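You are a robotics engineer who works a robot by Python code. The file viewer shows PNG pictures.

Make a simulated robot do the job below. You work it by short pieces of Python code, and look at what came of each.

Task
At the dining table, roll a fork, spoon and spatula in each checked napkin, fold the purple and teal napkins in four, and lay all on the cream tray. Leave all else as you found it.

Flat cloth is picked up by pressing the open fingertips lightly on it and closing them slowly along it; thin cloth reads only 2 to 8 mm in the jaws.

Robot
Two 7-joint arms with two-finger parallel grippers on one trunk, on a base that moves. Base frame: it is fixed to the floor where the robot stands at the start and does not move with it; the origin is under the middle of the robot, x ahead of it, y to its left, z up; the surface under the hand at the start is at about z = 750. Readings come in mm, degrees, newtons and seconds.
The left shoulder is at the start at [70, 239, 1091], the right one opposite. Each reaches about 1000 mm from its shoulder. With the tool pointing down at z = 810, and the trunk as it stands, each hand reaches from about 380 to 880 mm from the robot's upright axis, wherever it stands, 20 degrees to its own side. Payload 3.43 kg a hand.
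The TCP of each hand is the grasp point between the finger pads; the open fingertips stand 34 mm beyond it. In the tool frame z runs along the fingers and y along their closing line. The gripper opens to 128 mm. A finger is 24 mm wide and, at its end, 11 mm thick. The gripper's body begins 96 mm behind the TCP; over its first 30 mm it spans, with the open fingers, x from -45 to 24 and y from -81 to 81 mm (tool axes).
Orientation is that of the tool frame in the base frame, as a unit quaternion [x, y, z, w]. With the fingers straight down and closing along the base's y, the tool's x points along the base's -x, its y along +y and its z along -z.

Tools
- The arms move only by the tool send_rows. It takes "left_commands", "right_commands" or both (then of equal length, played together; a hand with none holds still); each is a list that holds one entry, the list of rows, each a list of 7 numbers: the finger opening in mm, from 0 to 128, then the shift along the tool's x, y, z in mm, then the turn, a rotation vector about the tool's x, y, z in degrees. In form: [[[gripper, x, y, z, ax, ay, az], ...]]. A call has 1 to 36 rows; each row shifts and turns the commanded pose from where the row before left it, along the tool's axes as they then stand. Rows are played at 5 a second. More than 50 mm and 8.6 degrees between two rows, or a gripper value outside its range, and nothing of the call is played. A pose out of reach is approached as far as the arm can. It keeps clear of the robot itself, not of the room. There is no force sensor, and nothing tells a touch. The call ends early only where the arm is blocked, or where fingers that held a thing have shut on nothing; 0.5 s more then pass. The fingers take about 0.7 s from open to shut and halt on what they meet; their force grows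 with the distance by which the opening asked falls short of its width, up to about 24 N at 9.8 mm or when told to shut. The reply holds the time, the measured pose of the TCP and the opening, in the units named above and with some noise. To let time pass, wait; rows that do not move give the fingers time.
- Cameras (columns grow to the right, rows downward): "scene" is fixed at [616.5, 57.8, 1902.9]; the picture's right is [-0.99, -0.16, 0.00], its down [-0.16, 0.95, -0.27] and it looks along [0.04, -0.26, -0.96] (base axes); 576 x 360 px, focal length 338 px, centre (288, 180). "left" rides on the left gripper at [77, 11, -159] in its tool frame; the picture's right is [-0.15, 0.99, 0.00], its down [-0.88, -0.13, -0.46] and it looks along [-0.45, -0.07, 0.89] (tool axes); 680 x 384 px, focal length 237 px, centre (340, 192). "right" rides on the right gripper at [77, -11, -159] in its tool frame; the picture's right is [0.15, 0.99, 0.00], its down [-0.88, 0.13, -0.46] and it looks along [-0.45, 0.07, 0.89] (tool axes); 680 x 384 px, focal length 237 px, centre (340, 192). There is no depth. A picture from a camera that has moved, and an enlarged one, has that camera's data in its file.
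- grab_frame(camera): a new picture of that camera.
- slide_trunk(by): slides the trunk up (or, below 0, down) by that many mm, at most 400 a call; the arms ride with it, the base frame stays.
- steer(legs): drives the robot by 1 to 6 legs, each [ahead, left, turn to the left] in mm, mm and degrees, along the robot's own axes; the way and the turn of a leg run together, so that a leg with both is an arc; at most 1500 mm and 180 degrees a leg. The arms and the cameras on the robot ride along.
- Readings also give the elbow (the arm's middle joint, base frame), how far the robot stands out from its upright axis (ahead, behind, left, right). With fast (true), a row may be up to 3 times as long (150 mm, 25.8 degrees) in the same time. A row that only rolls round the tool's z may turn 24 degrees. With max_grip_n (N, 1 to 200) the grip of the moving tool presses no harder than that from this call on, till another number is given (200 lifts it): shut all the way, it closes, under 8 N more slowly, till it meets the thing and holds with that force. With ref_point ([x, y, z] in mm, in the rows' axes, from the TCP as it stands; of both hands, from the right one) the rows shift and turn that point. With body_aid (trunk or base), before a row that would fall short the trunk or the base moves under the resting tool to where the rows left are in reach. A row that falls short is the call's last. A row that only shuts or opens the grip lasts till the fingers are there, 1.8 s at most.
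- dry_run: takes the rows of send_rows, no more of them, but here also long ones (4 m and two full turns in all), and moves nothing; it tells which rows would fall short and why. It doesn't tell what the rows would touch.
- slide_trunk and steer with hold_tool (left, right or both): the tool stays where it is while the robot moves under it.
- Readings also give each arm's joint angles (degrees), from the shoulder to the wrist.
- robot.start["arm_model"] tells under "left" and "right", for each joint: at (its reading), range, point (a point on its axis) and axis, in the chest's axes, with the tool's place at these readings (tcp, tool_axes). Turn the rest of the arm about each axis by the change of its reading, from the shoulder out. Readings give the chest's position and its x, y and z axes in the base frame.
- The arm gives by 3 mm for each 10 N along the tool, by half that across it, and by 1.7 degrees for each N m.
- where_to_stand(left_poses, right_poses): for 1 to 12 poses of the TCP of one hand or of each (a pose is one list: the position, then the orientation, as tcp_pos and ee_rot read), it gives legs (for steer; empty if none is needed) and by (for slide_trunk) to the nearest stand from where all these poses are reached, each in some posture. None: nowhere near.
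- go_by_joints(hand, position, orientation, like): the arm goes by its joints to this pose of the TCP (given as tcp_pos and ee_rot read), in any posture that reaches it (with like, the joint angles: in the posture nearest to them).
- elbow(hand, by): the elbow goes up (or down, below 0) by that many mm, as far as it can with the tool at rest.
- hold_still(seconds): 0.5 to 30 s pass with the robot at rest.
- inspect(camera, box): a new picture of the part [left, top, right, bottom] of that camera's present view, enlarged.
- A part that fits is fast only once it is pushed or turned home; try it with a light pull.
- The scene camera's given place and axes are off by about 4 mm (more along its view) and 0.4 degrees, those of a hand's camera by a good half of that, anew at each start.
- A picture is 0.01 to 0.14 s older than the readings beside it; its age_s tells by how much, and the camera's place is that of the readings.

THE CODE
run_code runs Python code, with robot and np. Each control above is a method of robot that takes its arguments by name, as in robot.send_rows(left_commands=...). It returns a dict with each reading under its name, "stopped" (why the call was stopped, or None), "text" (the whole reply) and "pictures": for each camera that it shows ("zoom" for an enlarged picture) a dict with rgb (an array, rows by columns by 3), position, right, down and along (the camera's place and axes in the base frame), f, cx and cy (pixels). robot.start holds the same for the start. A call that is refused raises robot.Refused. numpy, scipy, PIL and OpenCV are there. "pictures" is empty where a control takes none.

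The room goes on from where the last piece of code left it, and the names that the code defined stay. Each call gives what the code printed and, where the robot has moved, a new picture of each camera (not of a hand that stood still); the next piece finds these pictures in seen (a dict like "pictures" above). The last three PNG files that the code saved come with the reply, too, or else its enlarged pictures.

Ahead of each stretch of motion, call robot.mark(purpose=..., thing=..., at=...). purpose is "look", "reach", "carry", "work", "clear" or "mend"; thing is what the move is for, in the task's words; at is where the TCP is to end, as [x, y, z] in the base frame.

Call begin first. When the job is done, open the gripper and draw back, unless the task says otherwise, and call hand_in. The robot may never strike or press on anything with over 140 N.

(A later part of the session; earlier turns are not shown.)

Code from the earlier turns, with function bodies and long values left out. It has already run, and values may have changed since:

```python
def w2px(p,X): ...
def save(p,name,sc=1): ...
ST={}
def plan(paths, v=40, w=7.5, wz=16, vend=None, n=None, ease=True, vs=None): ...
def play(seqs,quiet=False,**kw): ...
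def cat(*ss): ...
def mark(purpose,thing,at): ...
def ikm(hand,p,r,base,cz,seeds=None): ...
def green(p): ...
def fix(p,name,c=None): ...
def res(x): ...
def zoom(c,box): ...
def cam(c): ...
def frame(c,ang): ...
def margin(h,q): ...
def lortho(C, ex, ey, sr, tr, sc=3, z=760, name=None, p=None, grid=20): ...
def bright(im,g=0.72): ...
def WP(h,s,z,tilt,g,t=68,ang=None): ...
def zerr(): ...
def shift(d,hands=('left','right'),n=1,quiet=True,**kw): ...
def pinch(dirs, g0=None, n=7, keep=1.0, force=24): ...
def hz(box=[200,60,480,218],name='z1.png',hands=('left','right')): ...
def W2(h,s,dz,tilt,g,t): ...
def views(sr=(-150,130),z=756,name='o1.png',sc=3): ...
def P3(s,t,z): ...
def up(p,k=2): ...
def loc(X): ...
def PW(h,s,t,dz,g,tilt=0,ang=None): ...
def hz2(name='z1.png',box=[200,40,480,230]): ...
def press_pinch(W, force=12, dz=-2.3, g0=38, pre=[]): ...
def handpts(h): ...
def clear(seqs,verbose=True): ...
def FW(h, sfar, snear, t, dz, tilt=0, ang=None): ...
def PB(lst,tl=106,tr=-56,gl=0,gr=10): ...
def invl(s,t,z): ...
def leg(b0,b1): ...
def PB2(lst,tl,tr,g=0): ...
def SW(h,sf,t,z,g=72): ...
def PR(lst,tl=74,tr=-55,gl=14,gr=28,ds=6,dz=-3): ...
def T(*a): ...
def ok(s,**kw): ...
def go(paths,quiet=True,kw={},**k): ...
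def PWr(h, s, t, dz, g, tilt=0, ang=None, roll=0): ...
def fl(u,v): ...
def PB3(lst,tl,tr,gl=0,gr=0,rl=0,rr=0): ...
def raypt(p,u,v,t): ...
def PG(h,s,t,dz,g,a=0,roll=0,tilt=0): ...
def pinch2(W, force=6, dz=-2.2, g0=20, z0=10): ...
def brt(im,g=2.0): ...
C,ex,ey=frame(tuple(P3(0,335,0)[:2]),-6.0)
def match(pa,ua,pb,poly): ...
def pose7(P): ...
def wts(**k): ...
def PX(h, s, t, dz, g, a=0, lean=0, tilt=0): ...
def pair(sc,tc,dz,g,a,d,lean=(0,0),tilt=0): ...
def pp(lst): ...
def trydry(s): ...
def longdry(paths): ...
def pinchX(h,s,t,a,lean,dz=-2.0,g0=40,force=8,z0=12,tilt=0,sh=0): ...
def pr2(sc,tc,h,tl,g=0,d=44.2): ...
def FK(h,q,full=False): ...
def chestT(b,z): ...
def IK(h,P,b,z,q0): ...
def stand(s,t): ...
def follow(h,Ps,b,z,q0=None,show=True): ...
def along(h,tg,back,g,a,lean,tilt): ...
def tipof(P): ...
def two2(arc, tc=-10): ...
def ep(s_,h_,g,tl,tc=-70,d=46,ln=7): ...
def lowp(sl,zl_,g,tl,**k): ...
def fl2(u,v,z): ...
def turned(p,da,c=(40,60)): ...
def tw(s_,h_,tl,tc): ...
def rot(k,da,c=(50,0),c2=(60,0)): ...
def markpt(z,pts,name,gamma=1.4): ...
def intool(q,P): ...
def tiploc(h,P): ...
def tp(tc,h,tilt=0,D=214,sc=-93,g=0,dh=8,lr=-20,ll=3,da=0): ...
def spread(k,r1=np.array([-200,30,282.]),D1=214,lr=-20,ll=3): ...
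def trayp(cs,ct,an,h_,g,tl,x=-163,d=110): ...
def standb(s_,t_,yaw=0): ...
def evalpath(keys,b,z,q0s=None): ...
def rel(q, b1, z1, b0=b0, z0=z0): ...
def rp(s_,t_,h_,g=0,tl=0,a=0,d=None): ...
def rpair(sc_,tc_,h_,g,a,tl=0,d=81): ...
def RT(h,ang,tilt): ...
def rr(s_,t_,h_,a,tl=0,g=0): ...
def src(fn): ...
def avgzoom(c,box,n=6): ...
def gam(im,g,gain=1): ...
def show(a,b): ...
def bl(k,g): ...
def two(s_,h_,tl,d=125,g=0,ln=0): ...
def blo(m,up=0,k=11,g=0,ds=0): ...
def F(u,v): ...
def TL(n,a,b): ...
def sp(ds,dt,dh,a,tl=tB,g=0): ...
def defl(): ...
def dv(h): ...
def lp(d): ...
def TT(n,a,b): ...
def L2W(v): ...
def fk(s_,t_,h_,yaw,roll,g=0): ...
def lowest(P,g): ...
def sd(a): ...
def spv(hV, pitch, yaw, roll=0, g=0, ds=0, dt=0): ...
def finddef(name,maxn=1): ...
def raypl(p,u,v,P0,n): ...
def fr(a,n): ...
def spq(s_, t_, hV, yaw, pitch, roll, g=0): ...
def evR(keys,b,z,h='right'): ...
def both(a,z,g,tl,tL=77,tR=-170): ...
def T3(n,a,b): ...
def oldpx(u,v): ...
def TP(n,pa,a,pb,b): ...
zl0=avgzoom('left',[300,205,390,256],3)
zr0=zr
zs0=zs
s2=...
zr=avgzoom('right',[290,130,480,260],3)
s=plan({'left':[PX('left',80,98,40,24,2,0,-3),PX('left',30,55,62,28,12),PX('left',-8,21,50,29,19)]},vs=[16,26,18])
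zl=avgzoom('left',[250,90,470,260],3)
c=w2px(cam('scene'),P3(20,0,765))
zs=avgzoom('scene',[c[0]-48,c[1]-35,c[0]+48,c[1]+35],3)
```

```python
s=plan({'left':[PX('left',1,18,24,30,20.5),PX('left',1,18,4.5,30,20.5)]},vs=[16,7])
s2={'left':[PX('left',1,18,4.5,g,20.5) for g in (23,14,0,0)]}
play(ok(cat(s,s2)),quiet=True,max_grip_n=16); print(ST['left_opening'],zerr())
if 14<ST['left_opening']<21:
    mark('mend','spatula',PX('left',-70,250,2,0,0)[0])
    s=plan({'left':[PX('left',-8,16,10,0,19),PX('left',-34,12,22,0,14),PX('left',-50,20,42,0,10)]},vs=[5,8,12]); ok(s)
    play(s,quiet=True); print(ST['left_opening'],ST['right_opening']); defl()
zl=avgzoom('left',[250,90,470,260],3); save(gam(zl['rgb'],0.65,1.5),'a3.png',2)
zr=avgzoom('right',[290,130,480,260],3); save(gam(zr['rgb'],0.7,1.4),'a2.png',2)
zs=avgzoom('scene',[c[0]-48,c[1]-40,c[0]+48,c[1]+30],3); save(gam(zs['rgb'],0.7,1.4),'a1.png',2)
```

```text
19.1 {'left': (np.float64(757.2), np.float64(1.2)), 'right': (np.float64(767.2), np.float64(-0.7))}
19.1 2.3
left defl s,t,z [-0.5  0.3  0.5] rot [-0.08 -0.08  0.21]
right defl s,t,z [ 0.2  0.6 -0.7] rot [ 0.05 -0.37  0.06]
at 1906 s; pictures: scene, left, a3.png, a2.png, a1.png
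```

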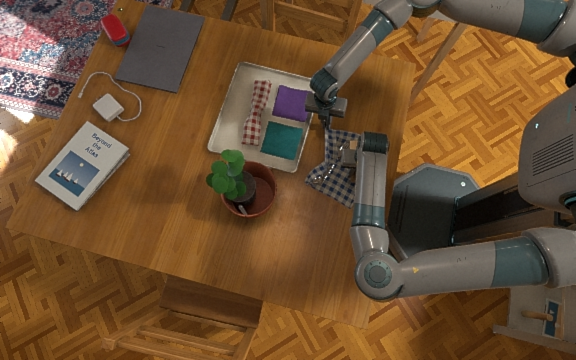

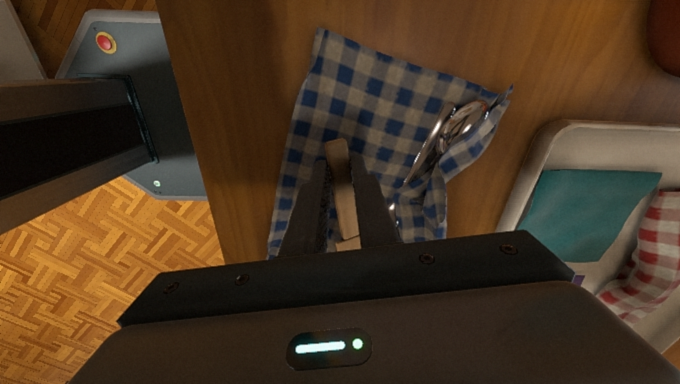

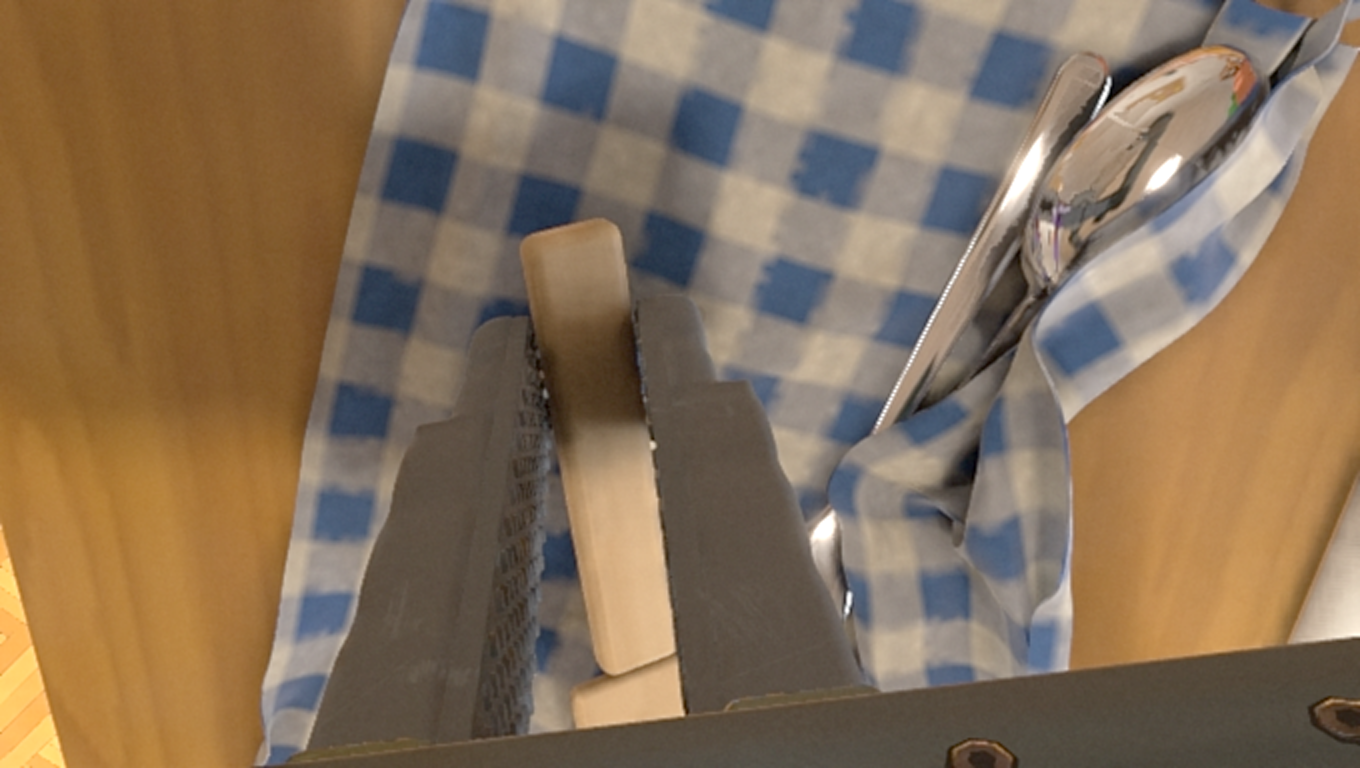

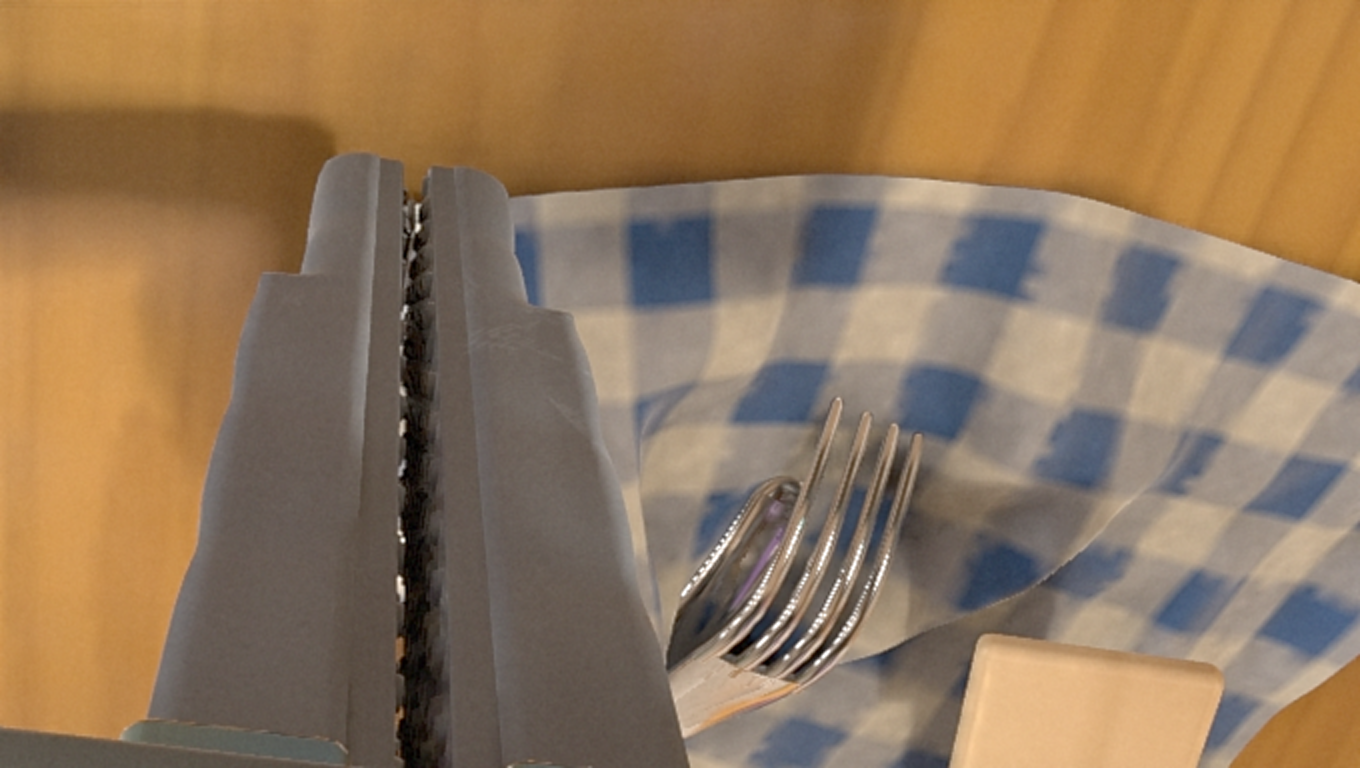

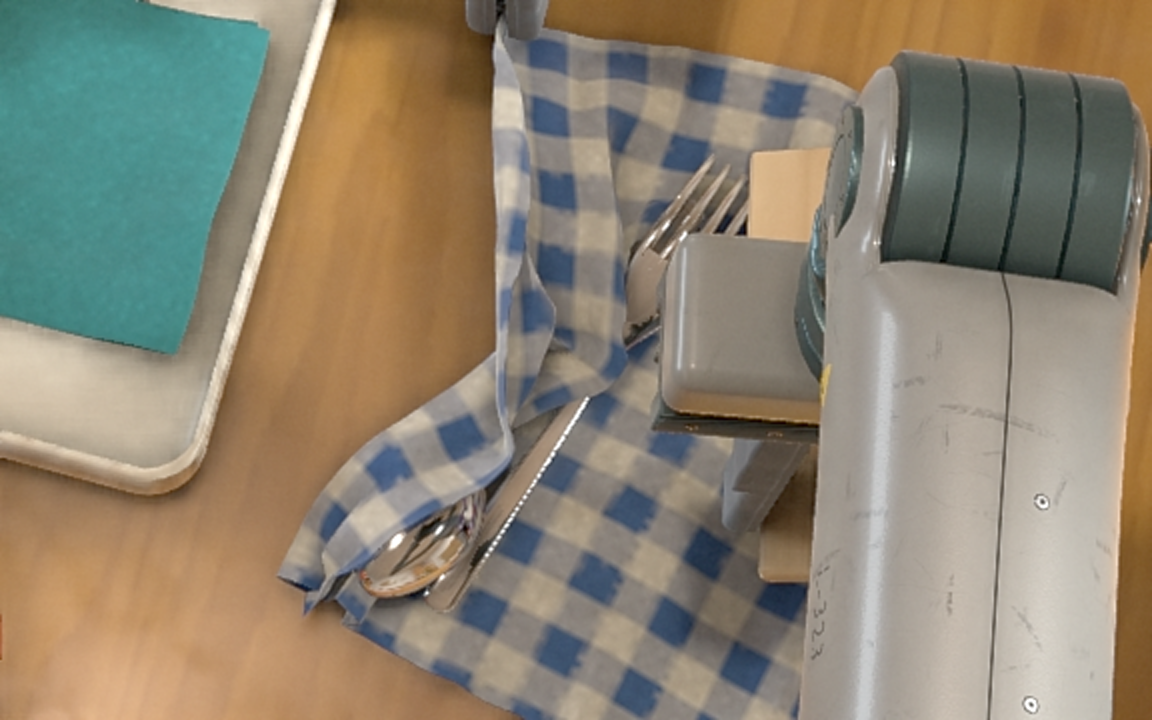

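```python
s=plan({'left':[PX('left',-80,120,58,0,5,-3),PX('left',-122,260,45,0,0,-9),PX('left',-130,292,16,0,0,-10),PX('left',-130,294,3.4,0,0,-10)],
        'right':[PX('right',88,-136,36,0,0,0,-6),PX('right',98,-128,44,0,0,0,-3),PX('right',104,-124,40,0,0,0,-1),PX('right',106,-123,36,0,0,0,0)]},vs=[28,32,18,6]); ok(s); clear(s)
play(s,quiet=True); print(ST['left_opening'],ST['right_opening'],zerr())
s={'left':[(s['left'][-1][0],s['left'][-1][1],g) for g in (25,31)]}
play(s,quiet=True)
s=plan({'left':[PX('left',-126,292,36,30,0,-6),PX('left',-40,200,70,28,-8),PX('left',10,150,75,26,-16)]},vs=[16,32,26]); ok(s); clear(s)
mark('mend','fork',PX('left',35,35,3,24,-20)[0])
play(s,quiet=True)
im=lortho(C,ex,ey,(-170,130),(-200,340),2.4,760,'o1.png')
zl=avgzoom('left',[290,170,440,260],3); save(gam(zl['rgb'],0.65,1.5),'a3.png',2)
zs=avgzoom('scene',[c[0]-44,c[1]-32,c[0]+28,c[1]+22],3); save(gam(zs['rgb'],0.7,1.4),'a1.png',2)
```

```text
{'left': {'pot': 182, 'leaves': 247, 'body_z': 125}, 'right': {'pot': 198, 'leaves': 210, 'body_z': 139}}
18.8 2.3 {'left': (np.float64(754.8), np.float64(0.4)), 'right': (np.float64(783.4), np.float64(-0.8))}
{'left': {'pot': 117, 'leaves': 166, 'body_z': 135}}
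at 1915 s; pictures: scene, right, left, o1.png, a3.png, a1.png
```

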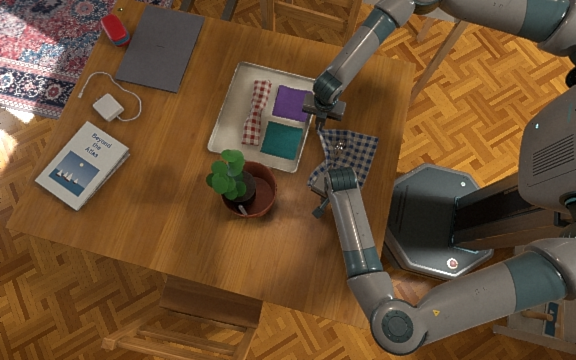

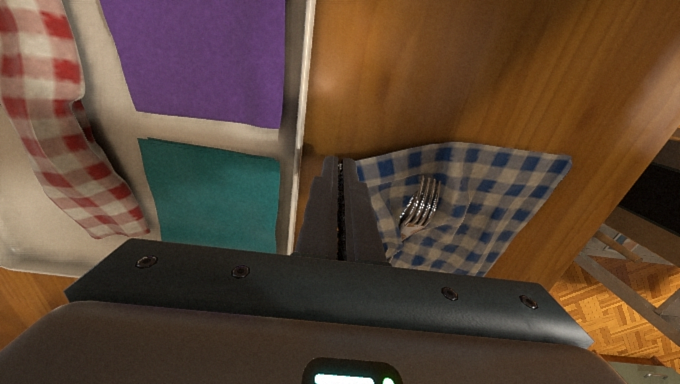

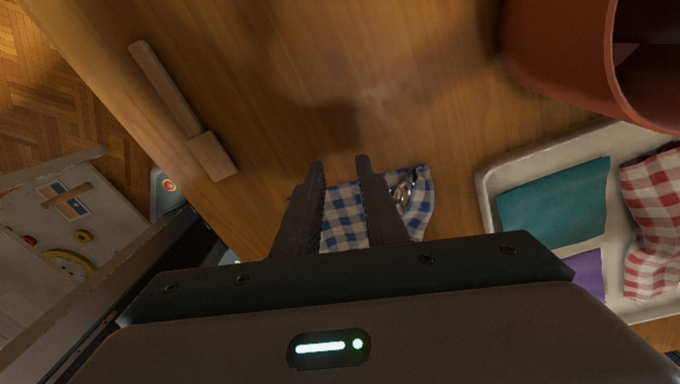

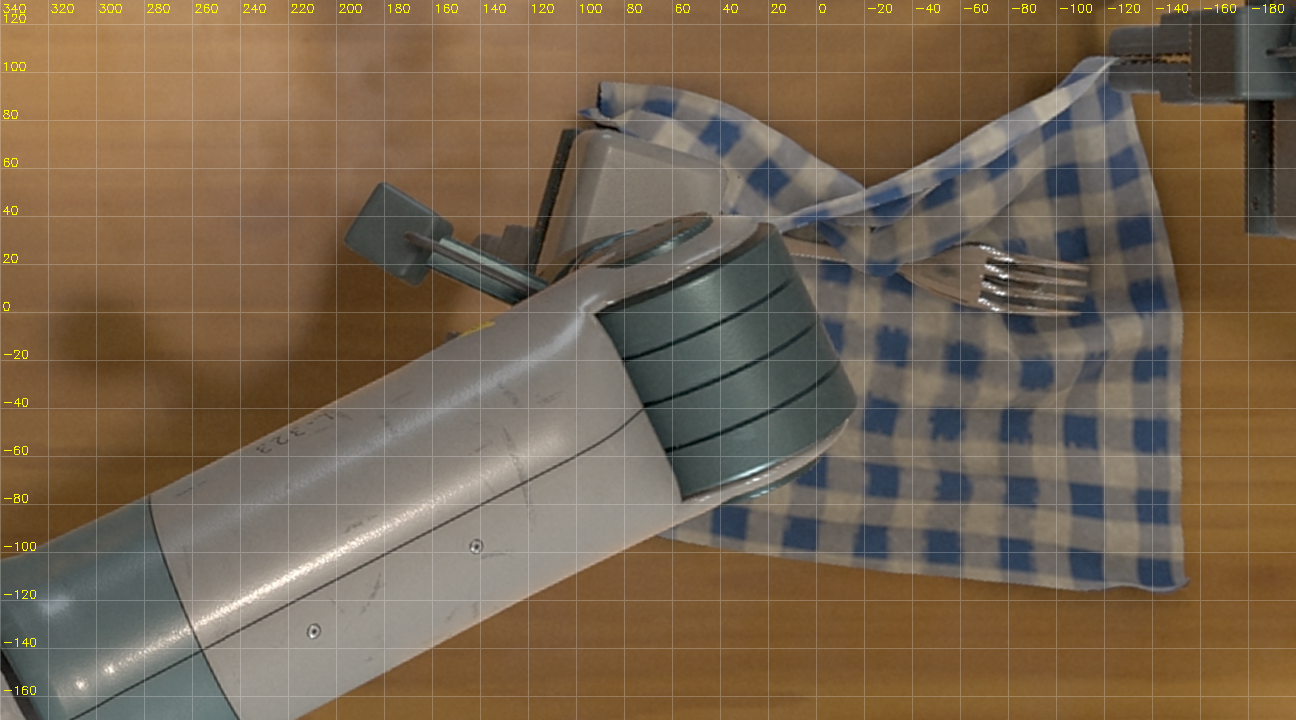

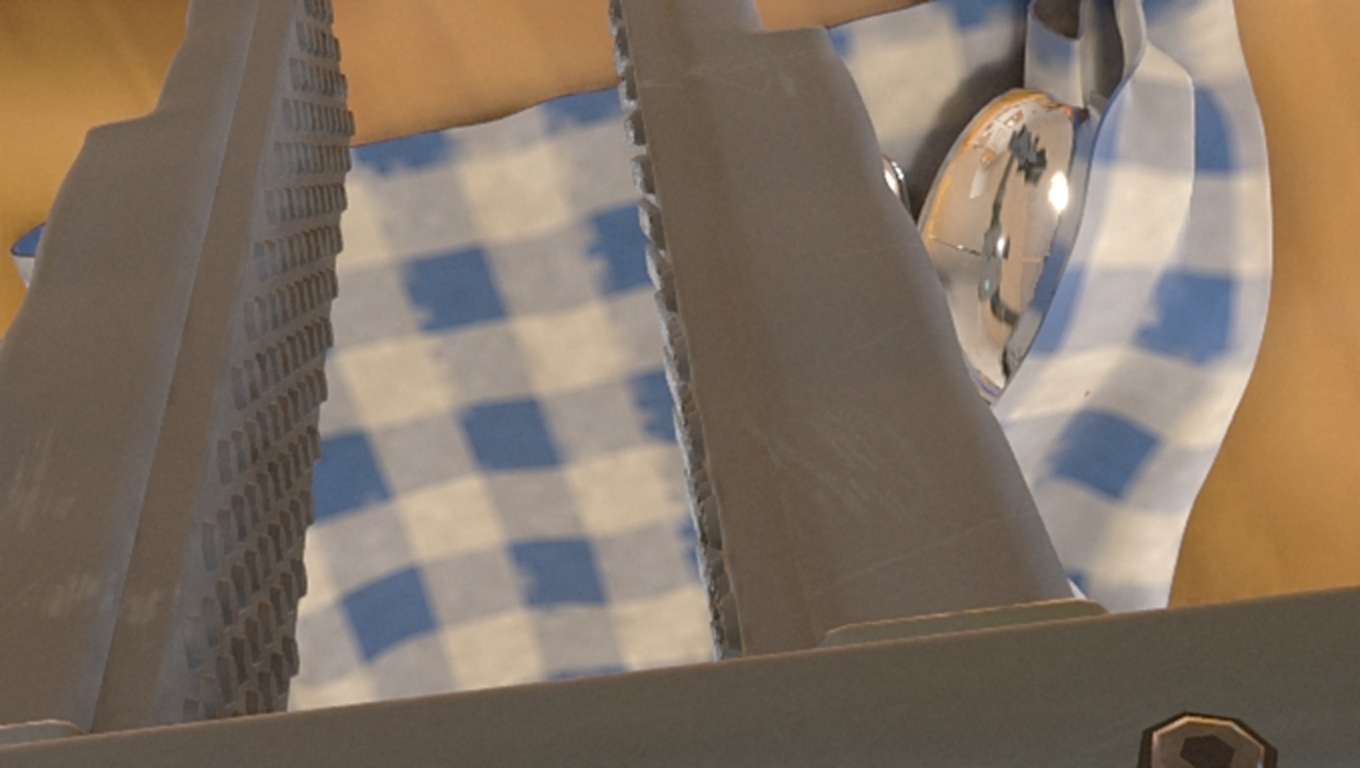

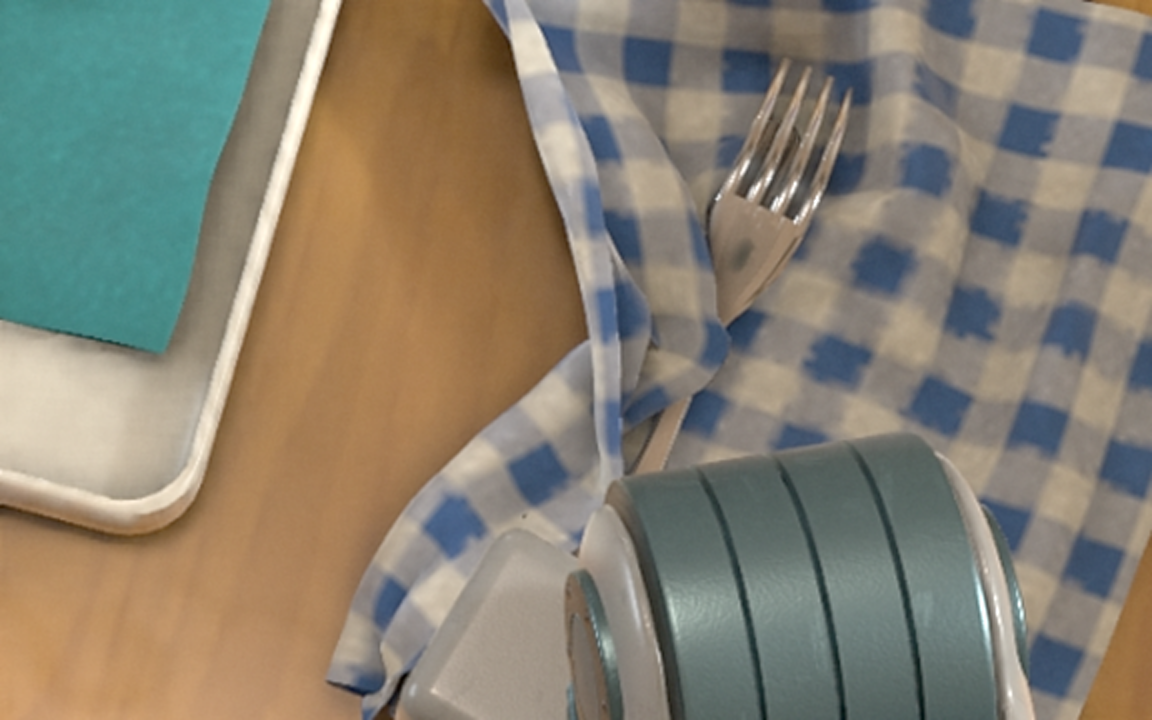

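```python
s=plan({'left':[PX('left',16,60,66,22,-14),PX('left',22,8,48,20,-13)]},vs=[30,18]); ok(s)
zl0=zl; zs0=zs
play(s,quiet=True)
zl=avgzoom('left',[270,90,430,230],3); save(gam(zl['rgb'],0.65,1.5),'a3.png',2)
im=lortho(C,ex,ey,(-10,110),(-60,110),6,760,'o1.png',p=cam('left'),grid=10)
zr=avgzoom('right',[350,170,470,265],3); save(gam(zr['rgb'],0.7,1.4),'a2.png',2)
```

```text
at 1922 s; pictures: scene, left, a3.png, o1.png, a2.png
```

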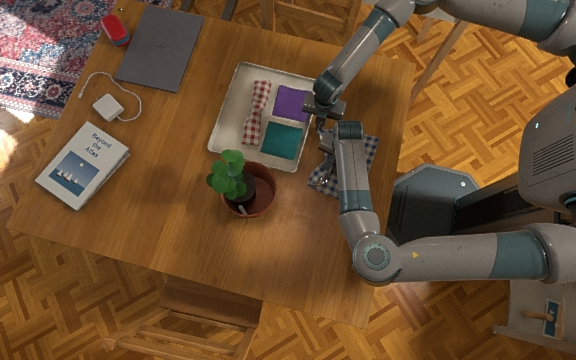

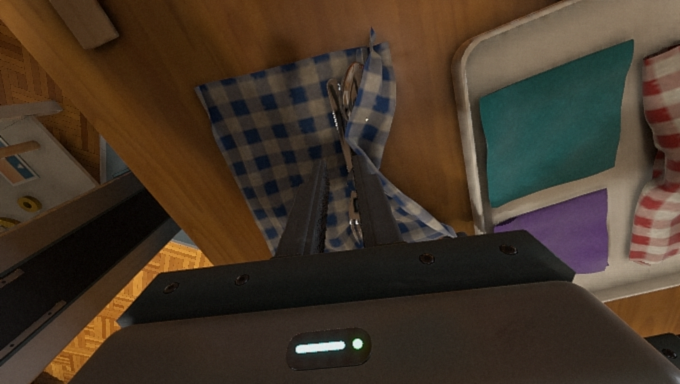

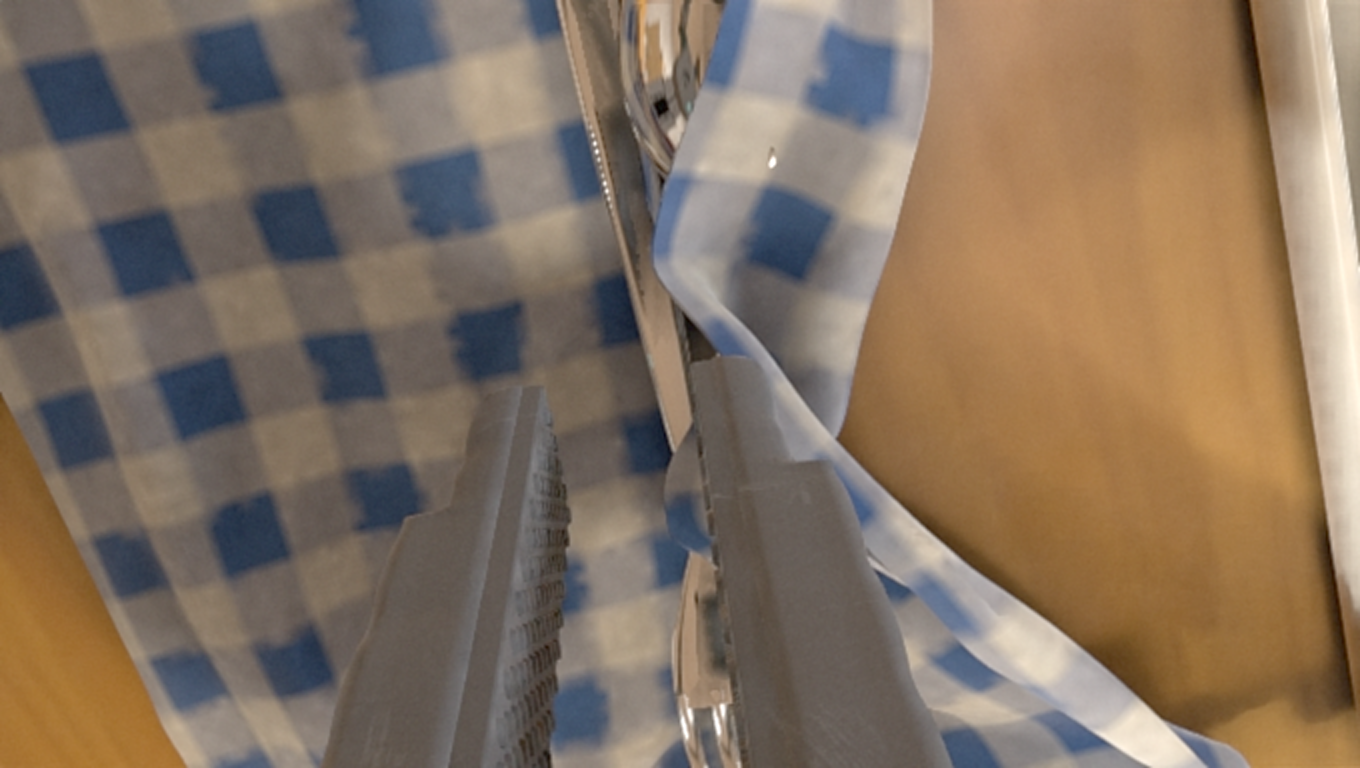

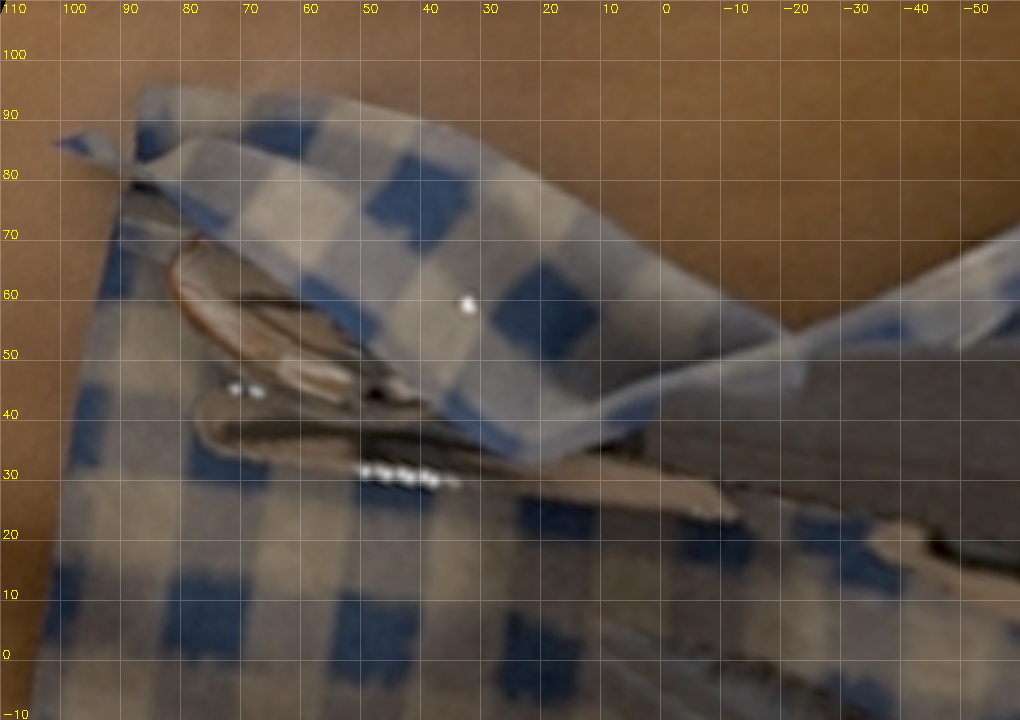

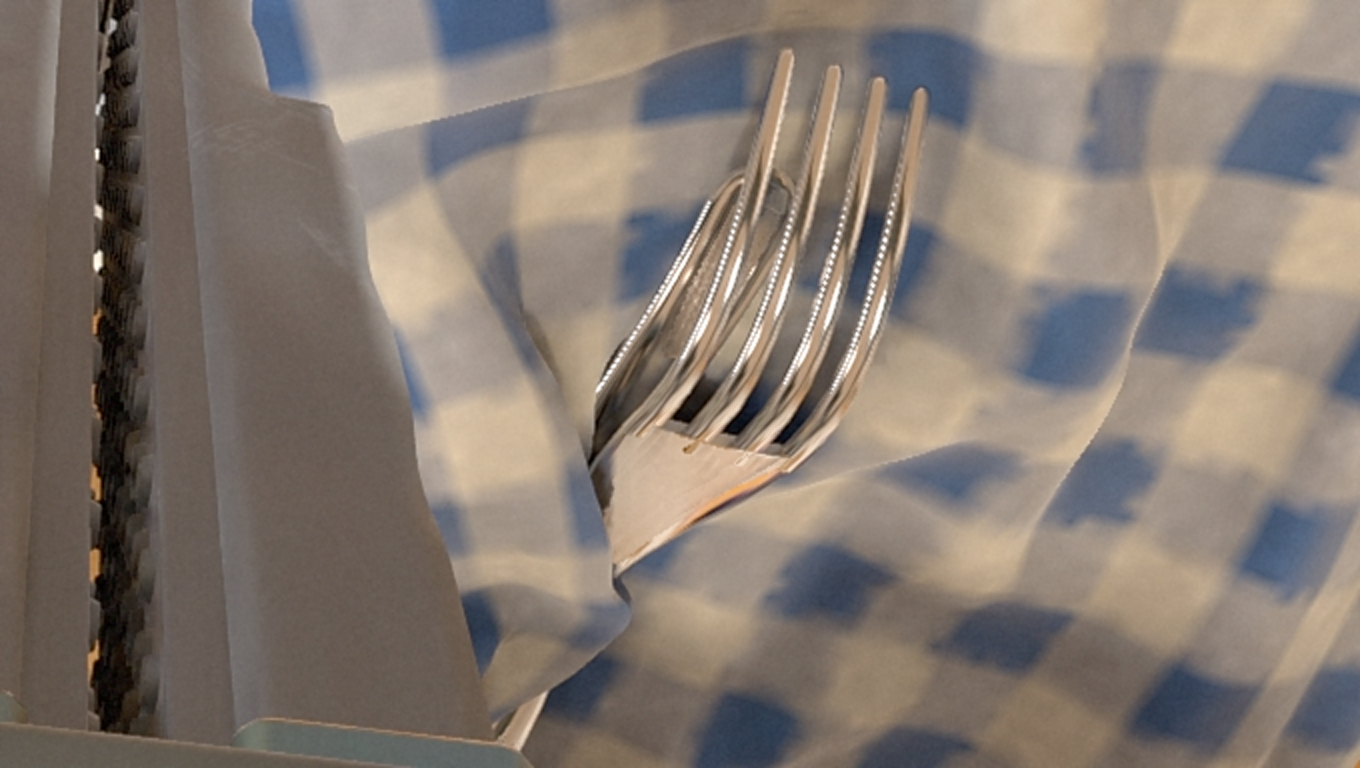

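```python
TP('tine far tip',zs0,(786,60),zr,(787,50)); TP('tine near tip',zs0,(850,90),zr,(920,90))
TP('slot1 root',zs0,(743,200),zr,(668,421)); TP('slot3 root',zs0,(790,219),zr,(775,449)); TP('fold tip',zs0,(728,345),zr,(630,603))
TP('spoon handle end',zs0,(795,103),zr,(770,170)); TP('cloth sq',zs0,(885,265),zr,(828,580)); TP('cloth sq2',zs0,(925,168),zr,(1075,337))
```

```text
tine far tip [  18.  -116.9    1.1] [0.3 0.3]
tine near tip [  -1.1 -113.5   -0.4] [0.3 0.3]
slot1 root [ 21.6 -68.3  13.5] [1.2 1.2]
slot3 root [  7.5 -66.3  14.1] [0.4 0.4]
fold tip [ 14.9 -30.7   4.2] [0.3 0.3]
spoon handle end [  14.8 -102.5    4.9] [2.2 2.2]
cloth sq [-11.4 -53.2  20.8] [9.2 9.2]
cloth sq2 [-24.3 -89.6  15.3] [0.5 0.5]
at 1922 s; pictures: none, as the robot has not moved
```

```python
s=plan({'right':[PX('right',102,-128,16,0,0),PX('right',102,-130,9,0,0)],'left':[PX('left',16,40,58,22,-10),PX('left',12,70,58,22,-8)]},vs=[14,12])
s=cat(s,{'right':[(s['right'][-1][0],s['right'][-1][1],g) for g in (14,20)],'left':[s['left'][-1]]*2})
play(ok(s),quiet=True,max_grip_n=200)
s=plan({'right':[PX('right',100,-134,42,24,-1),PX('right',50,-112,58,30,-6),PX('right',12.5,-83,42,34,-9)],'left':[PX('left',12,80,58,22,-8),PX('left',10,92,54,22,-8),PX('left',10,98,48,22,-8)]},vs=[16,26,16]); ok(s)
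mark('mend','fork',PX('right',12.5,-83,5.5,34,-9)[0])
play(s,quiet=True)
zr=avgzoom('right',[270,100,430,250],3); save(gam(zr['rgb'],0.7,1.4),'a2.png',2)
im=lortho(C,ex,ey,(-40,80),(-150,0),6,757,'o1.png',p=cam('right'),grid=10)
```

```text
at 1930 s; pictures: scene, right, left, a2.png, o1.png
```

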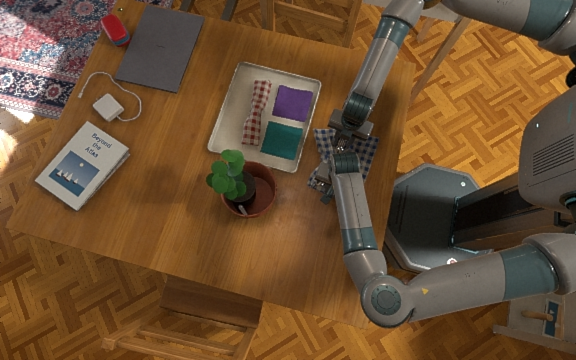

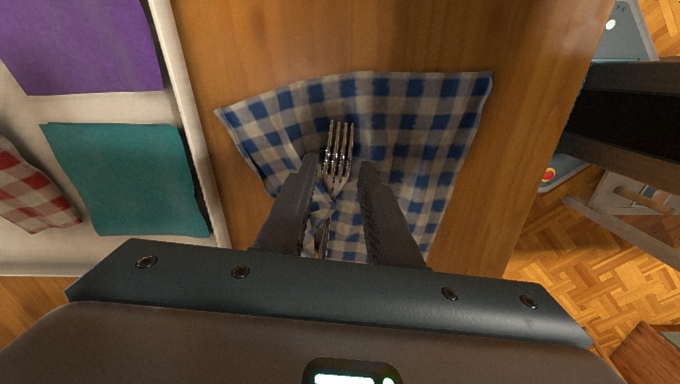

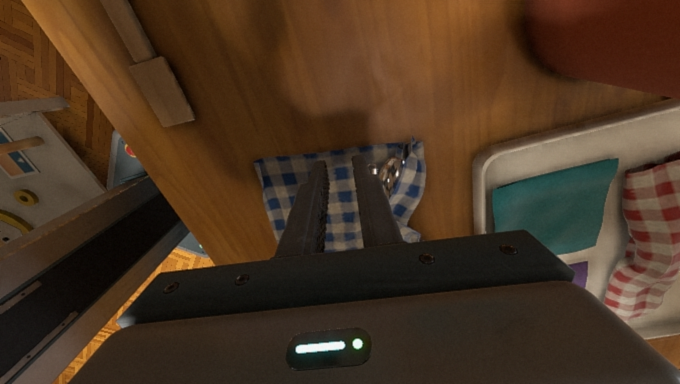

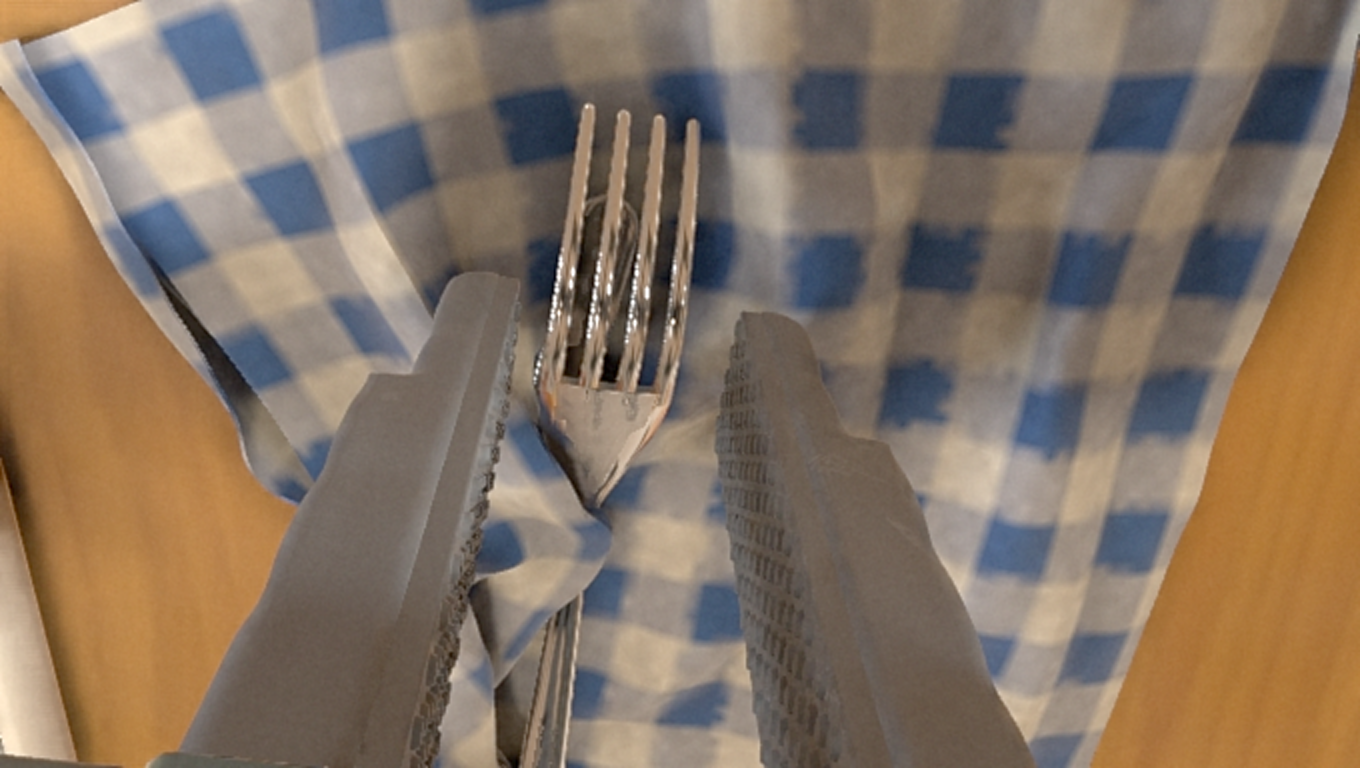

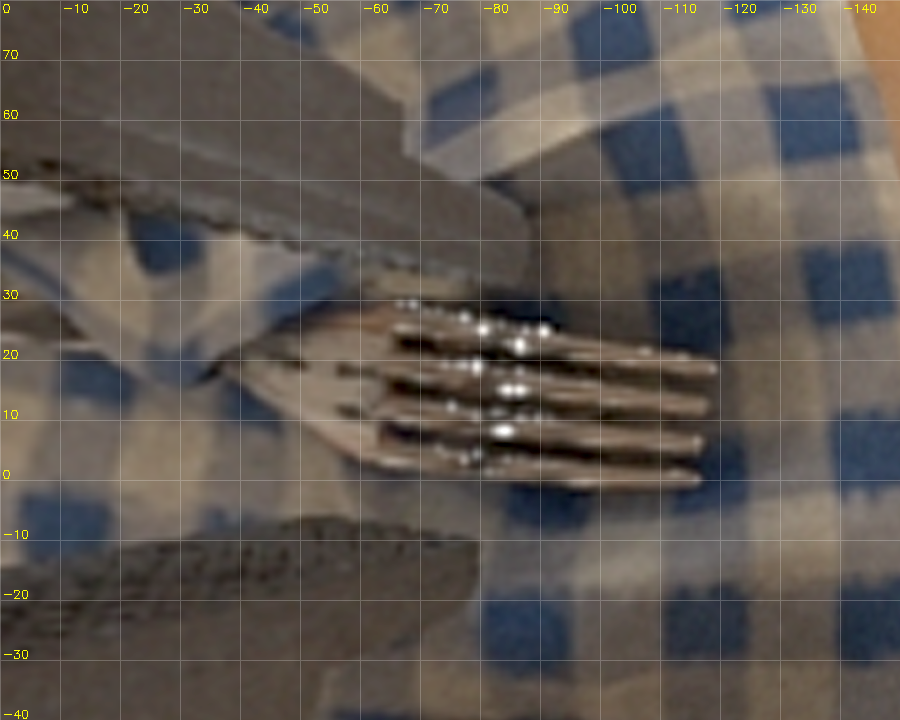

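```python
s=plan({'right':[PX('right',14,-77,20,35,-8),PX('right',14,-77,8,35,-8)]},vs=[16,6])
s2={'right':[PX('right',14,-77,8,g,-8) for g in (29,20,0,0)]}
play(ok(cat(s,s2)),quiet=True,max_grip_n=20); print(ST['right_opening'],zerr())
if 18<ST['right_opening']<31:
    s=plan({'right':[PX('right',10,-79,15,0,-7),PX('right',-10,-84,20,0,-3)]},vs=[4,7]); ok(s)
    play(s,quiet=True); print(ST['right_opening']); defl()
zr=avgzoom('right',[270,130,430,260],3); save(gam(zr['rgb'],0.7,1.4),'a2.png',2)
zl=avgzoom('left',[310,120,470,260],3); save(gam(zl['rgb'],0.65,1.5),'a3.png',2)
zs=avgzoom('scene',[c[0]-44,c[1]-32,c[0]+28,c[1]+22],3); save(gam(zs['rgb'],0.7,1.4),'a1.png',2)
```

```text
24.1 {'left': (np.float64(800.6), np.float64(1.1)), 'right': (np.float64(755.4), np.float64(-0.8))}
24.1
left defl s,t,z [-0.5  1.1  1.1] rot [-0.18 -0.14  0.1 ]
right defl s,t,z [ 0.3  0.2 -0.5] rot [ 0.    0.   -0.01]
at 1939 s; pictures: scene, right, a2.png, a3.png, a1.png
```

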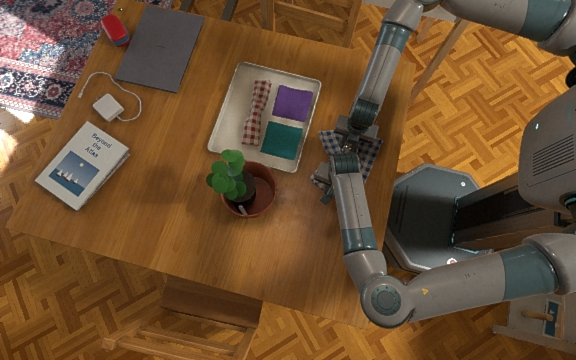

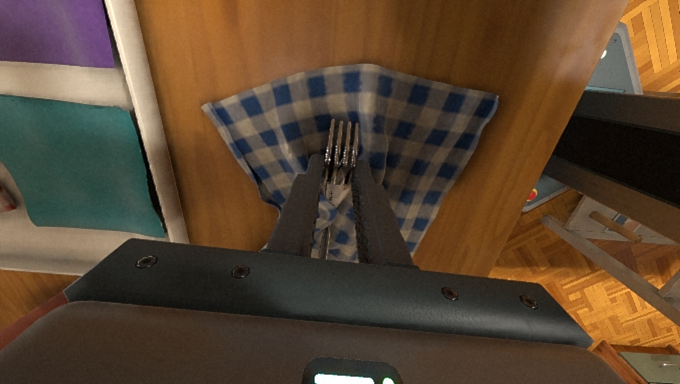

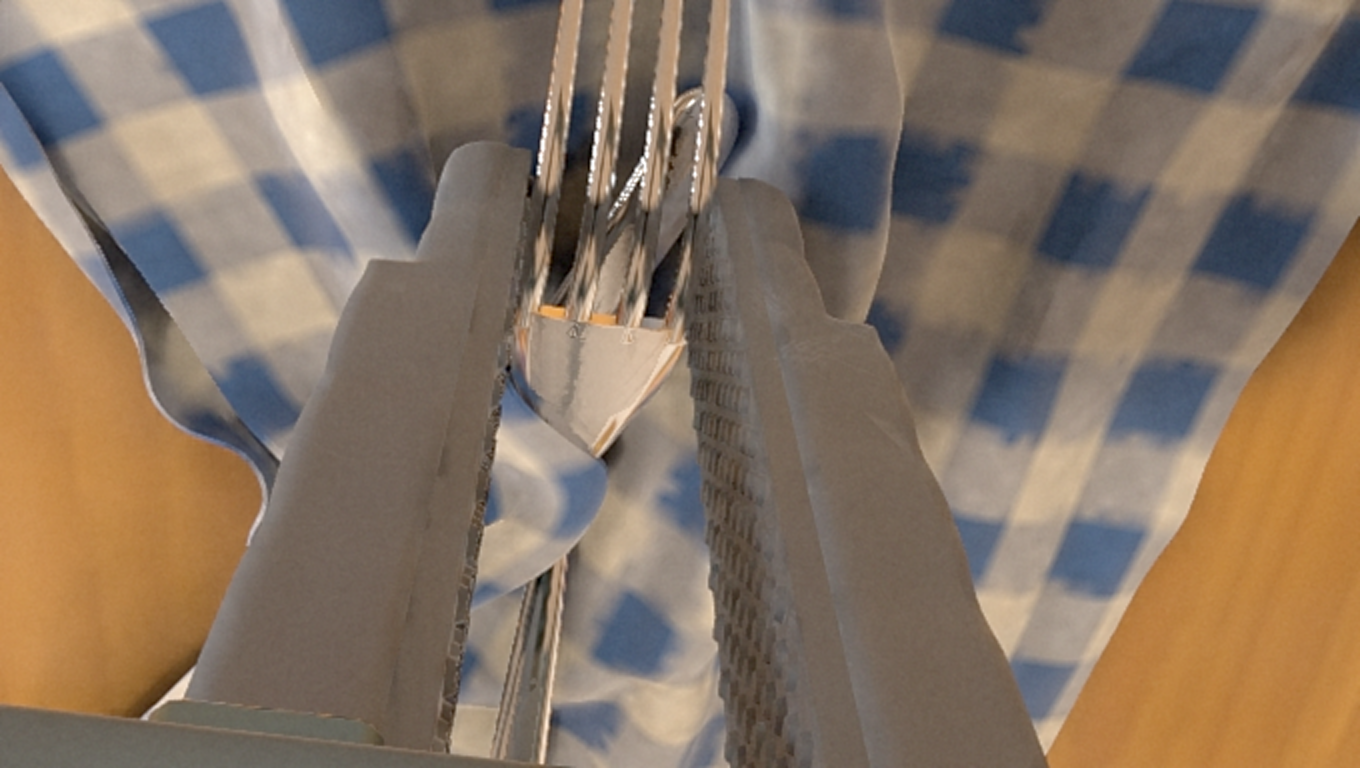

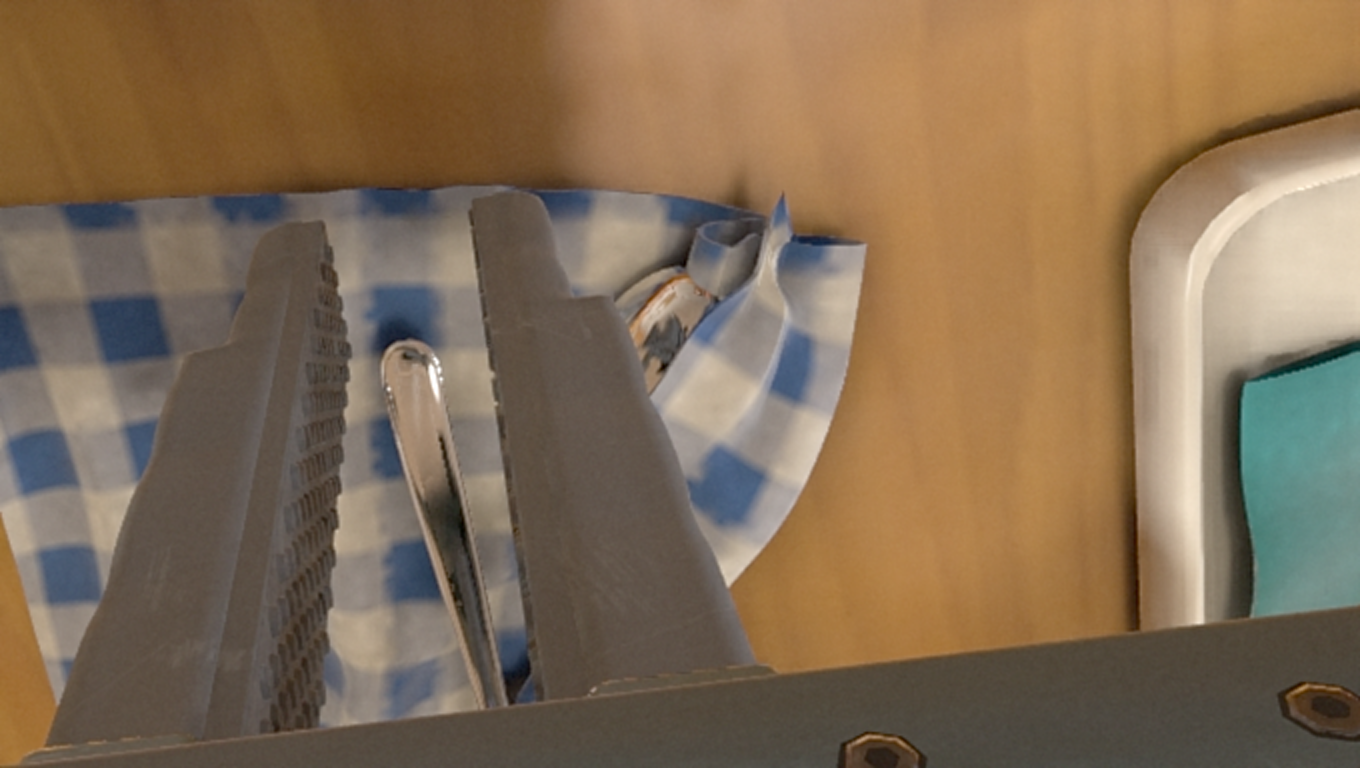

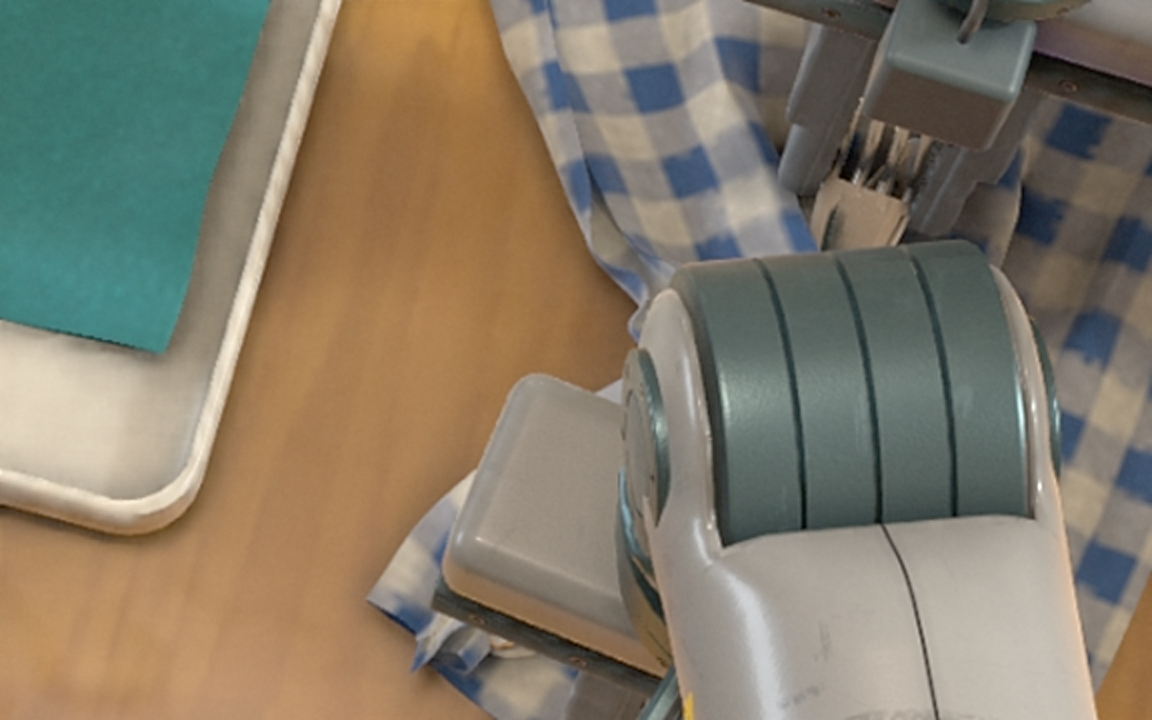

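```python
zl0=zl
s=plan({'left':[PX('left',50,104,48,20,-6),PX('left',72,104,44,20,-6)]},vs=[20,14]); ok(s); cl=clear(s); assert cl['left']['pot']>15
mark('mend','blue checked napkin',PX('left',76,104,7,20,-6)[0])
play(s,quiet=True)
zl=avgzoom('left',[290,130,400,220],3); save(gam(zl['rgb'],0.65,1.5),'a3.png',2)
zs=avgzoom('scene',[c[0]-34,c[1]-32,c[0]+38,c[1]+22],3); save(gam(zs['rgb'],0.7,1.4),'a1.png',2)
```

```text
{'left': {'pot': 63, 'leaves': 109, 'body_z': 176}}
at 1940 s; pictures: scene, left, a3.png, a1.png
```

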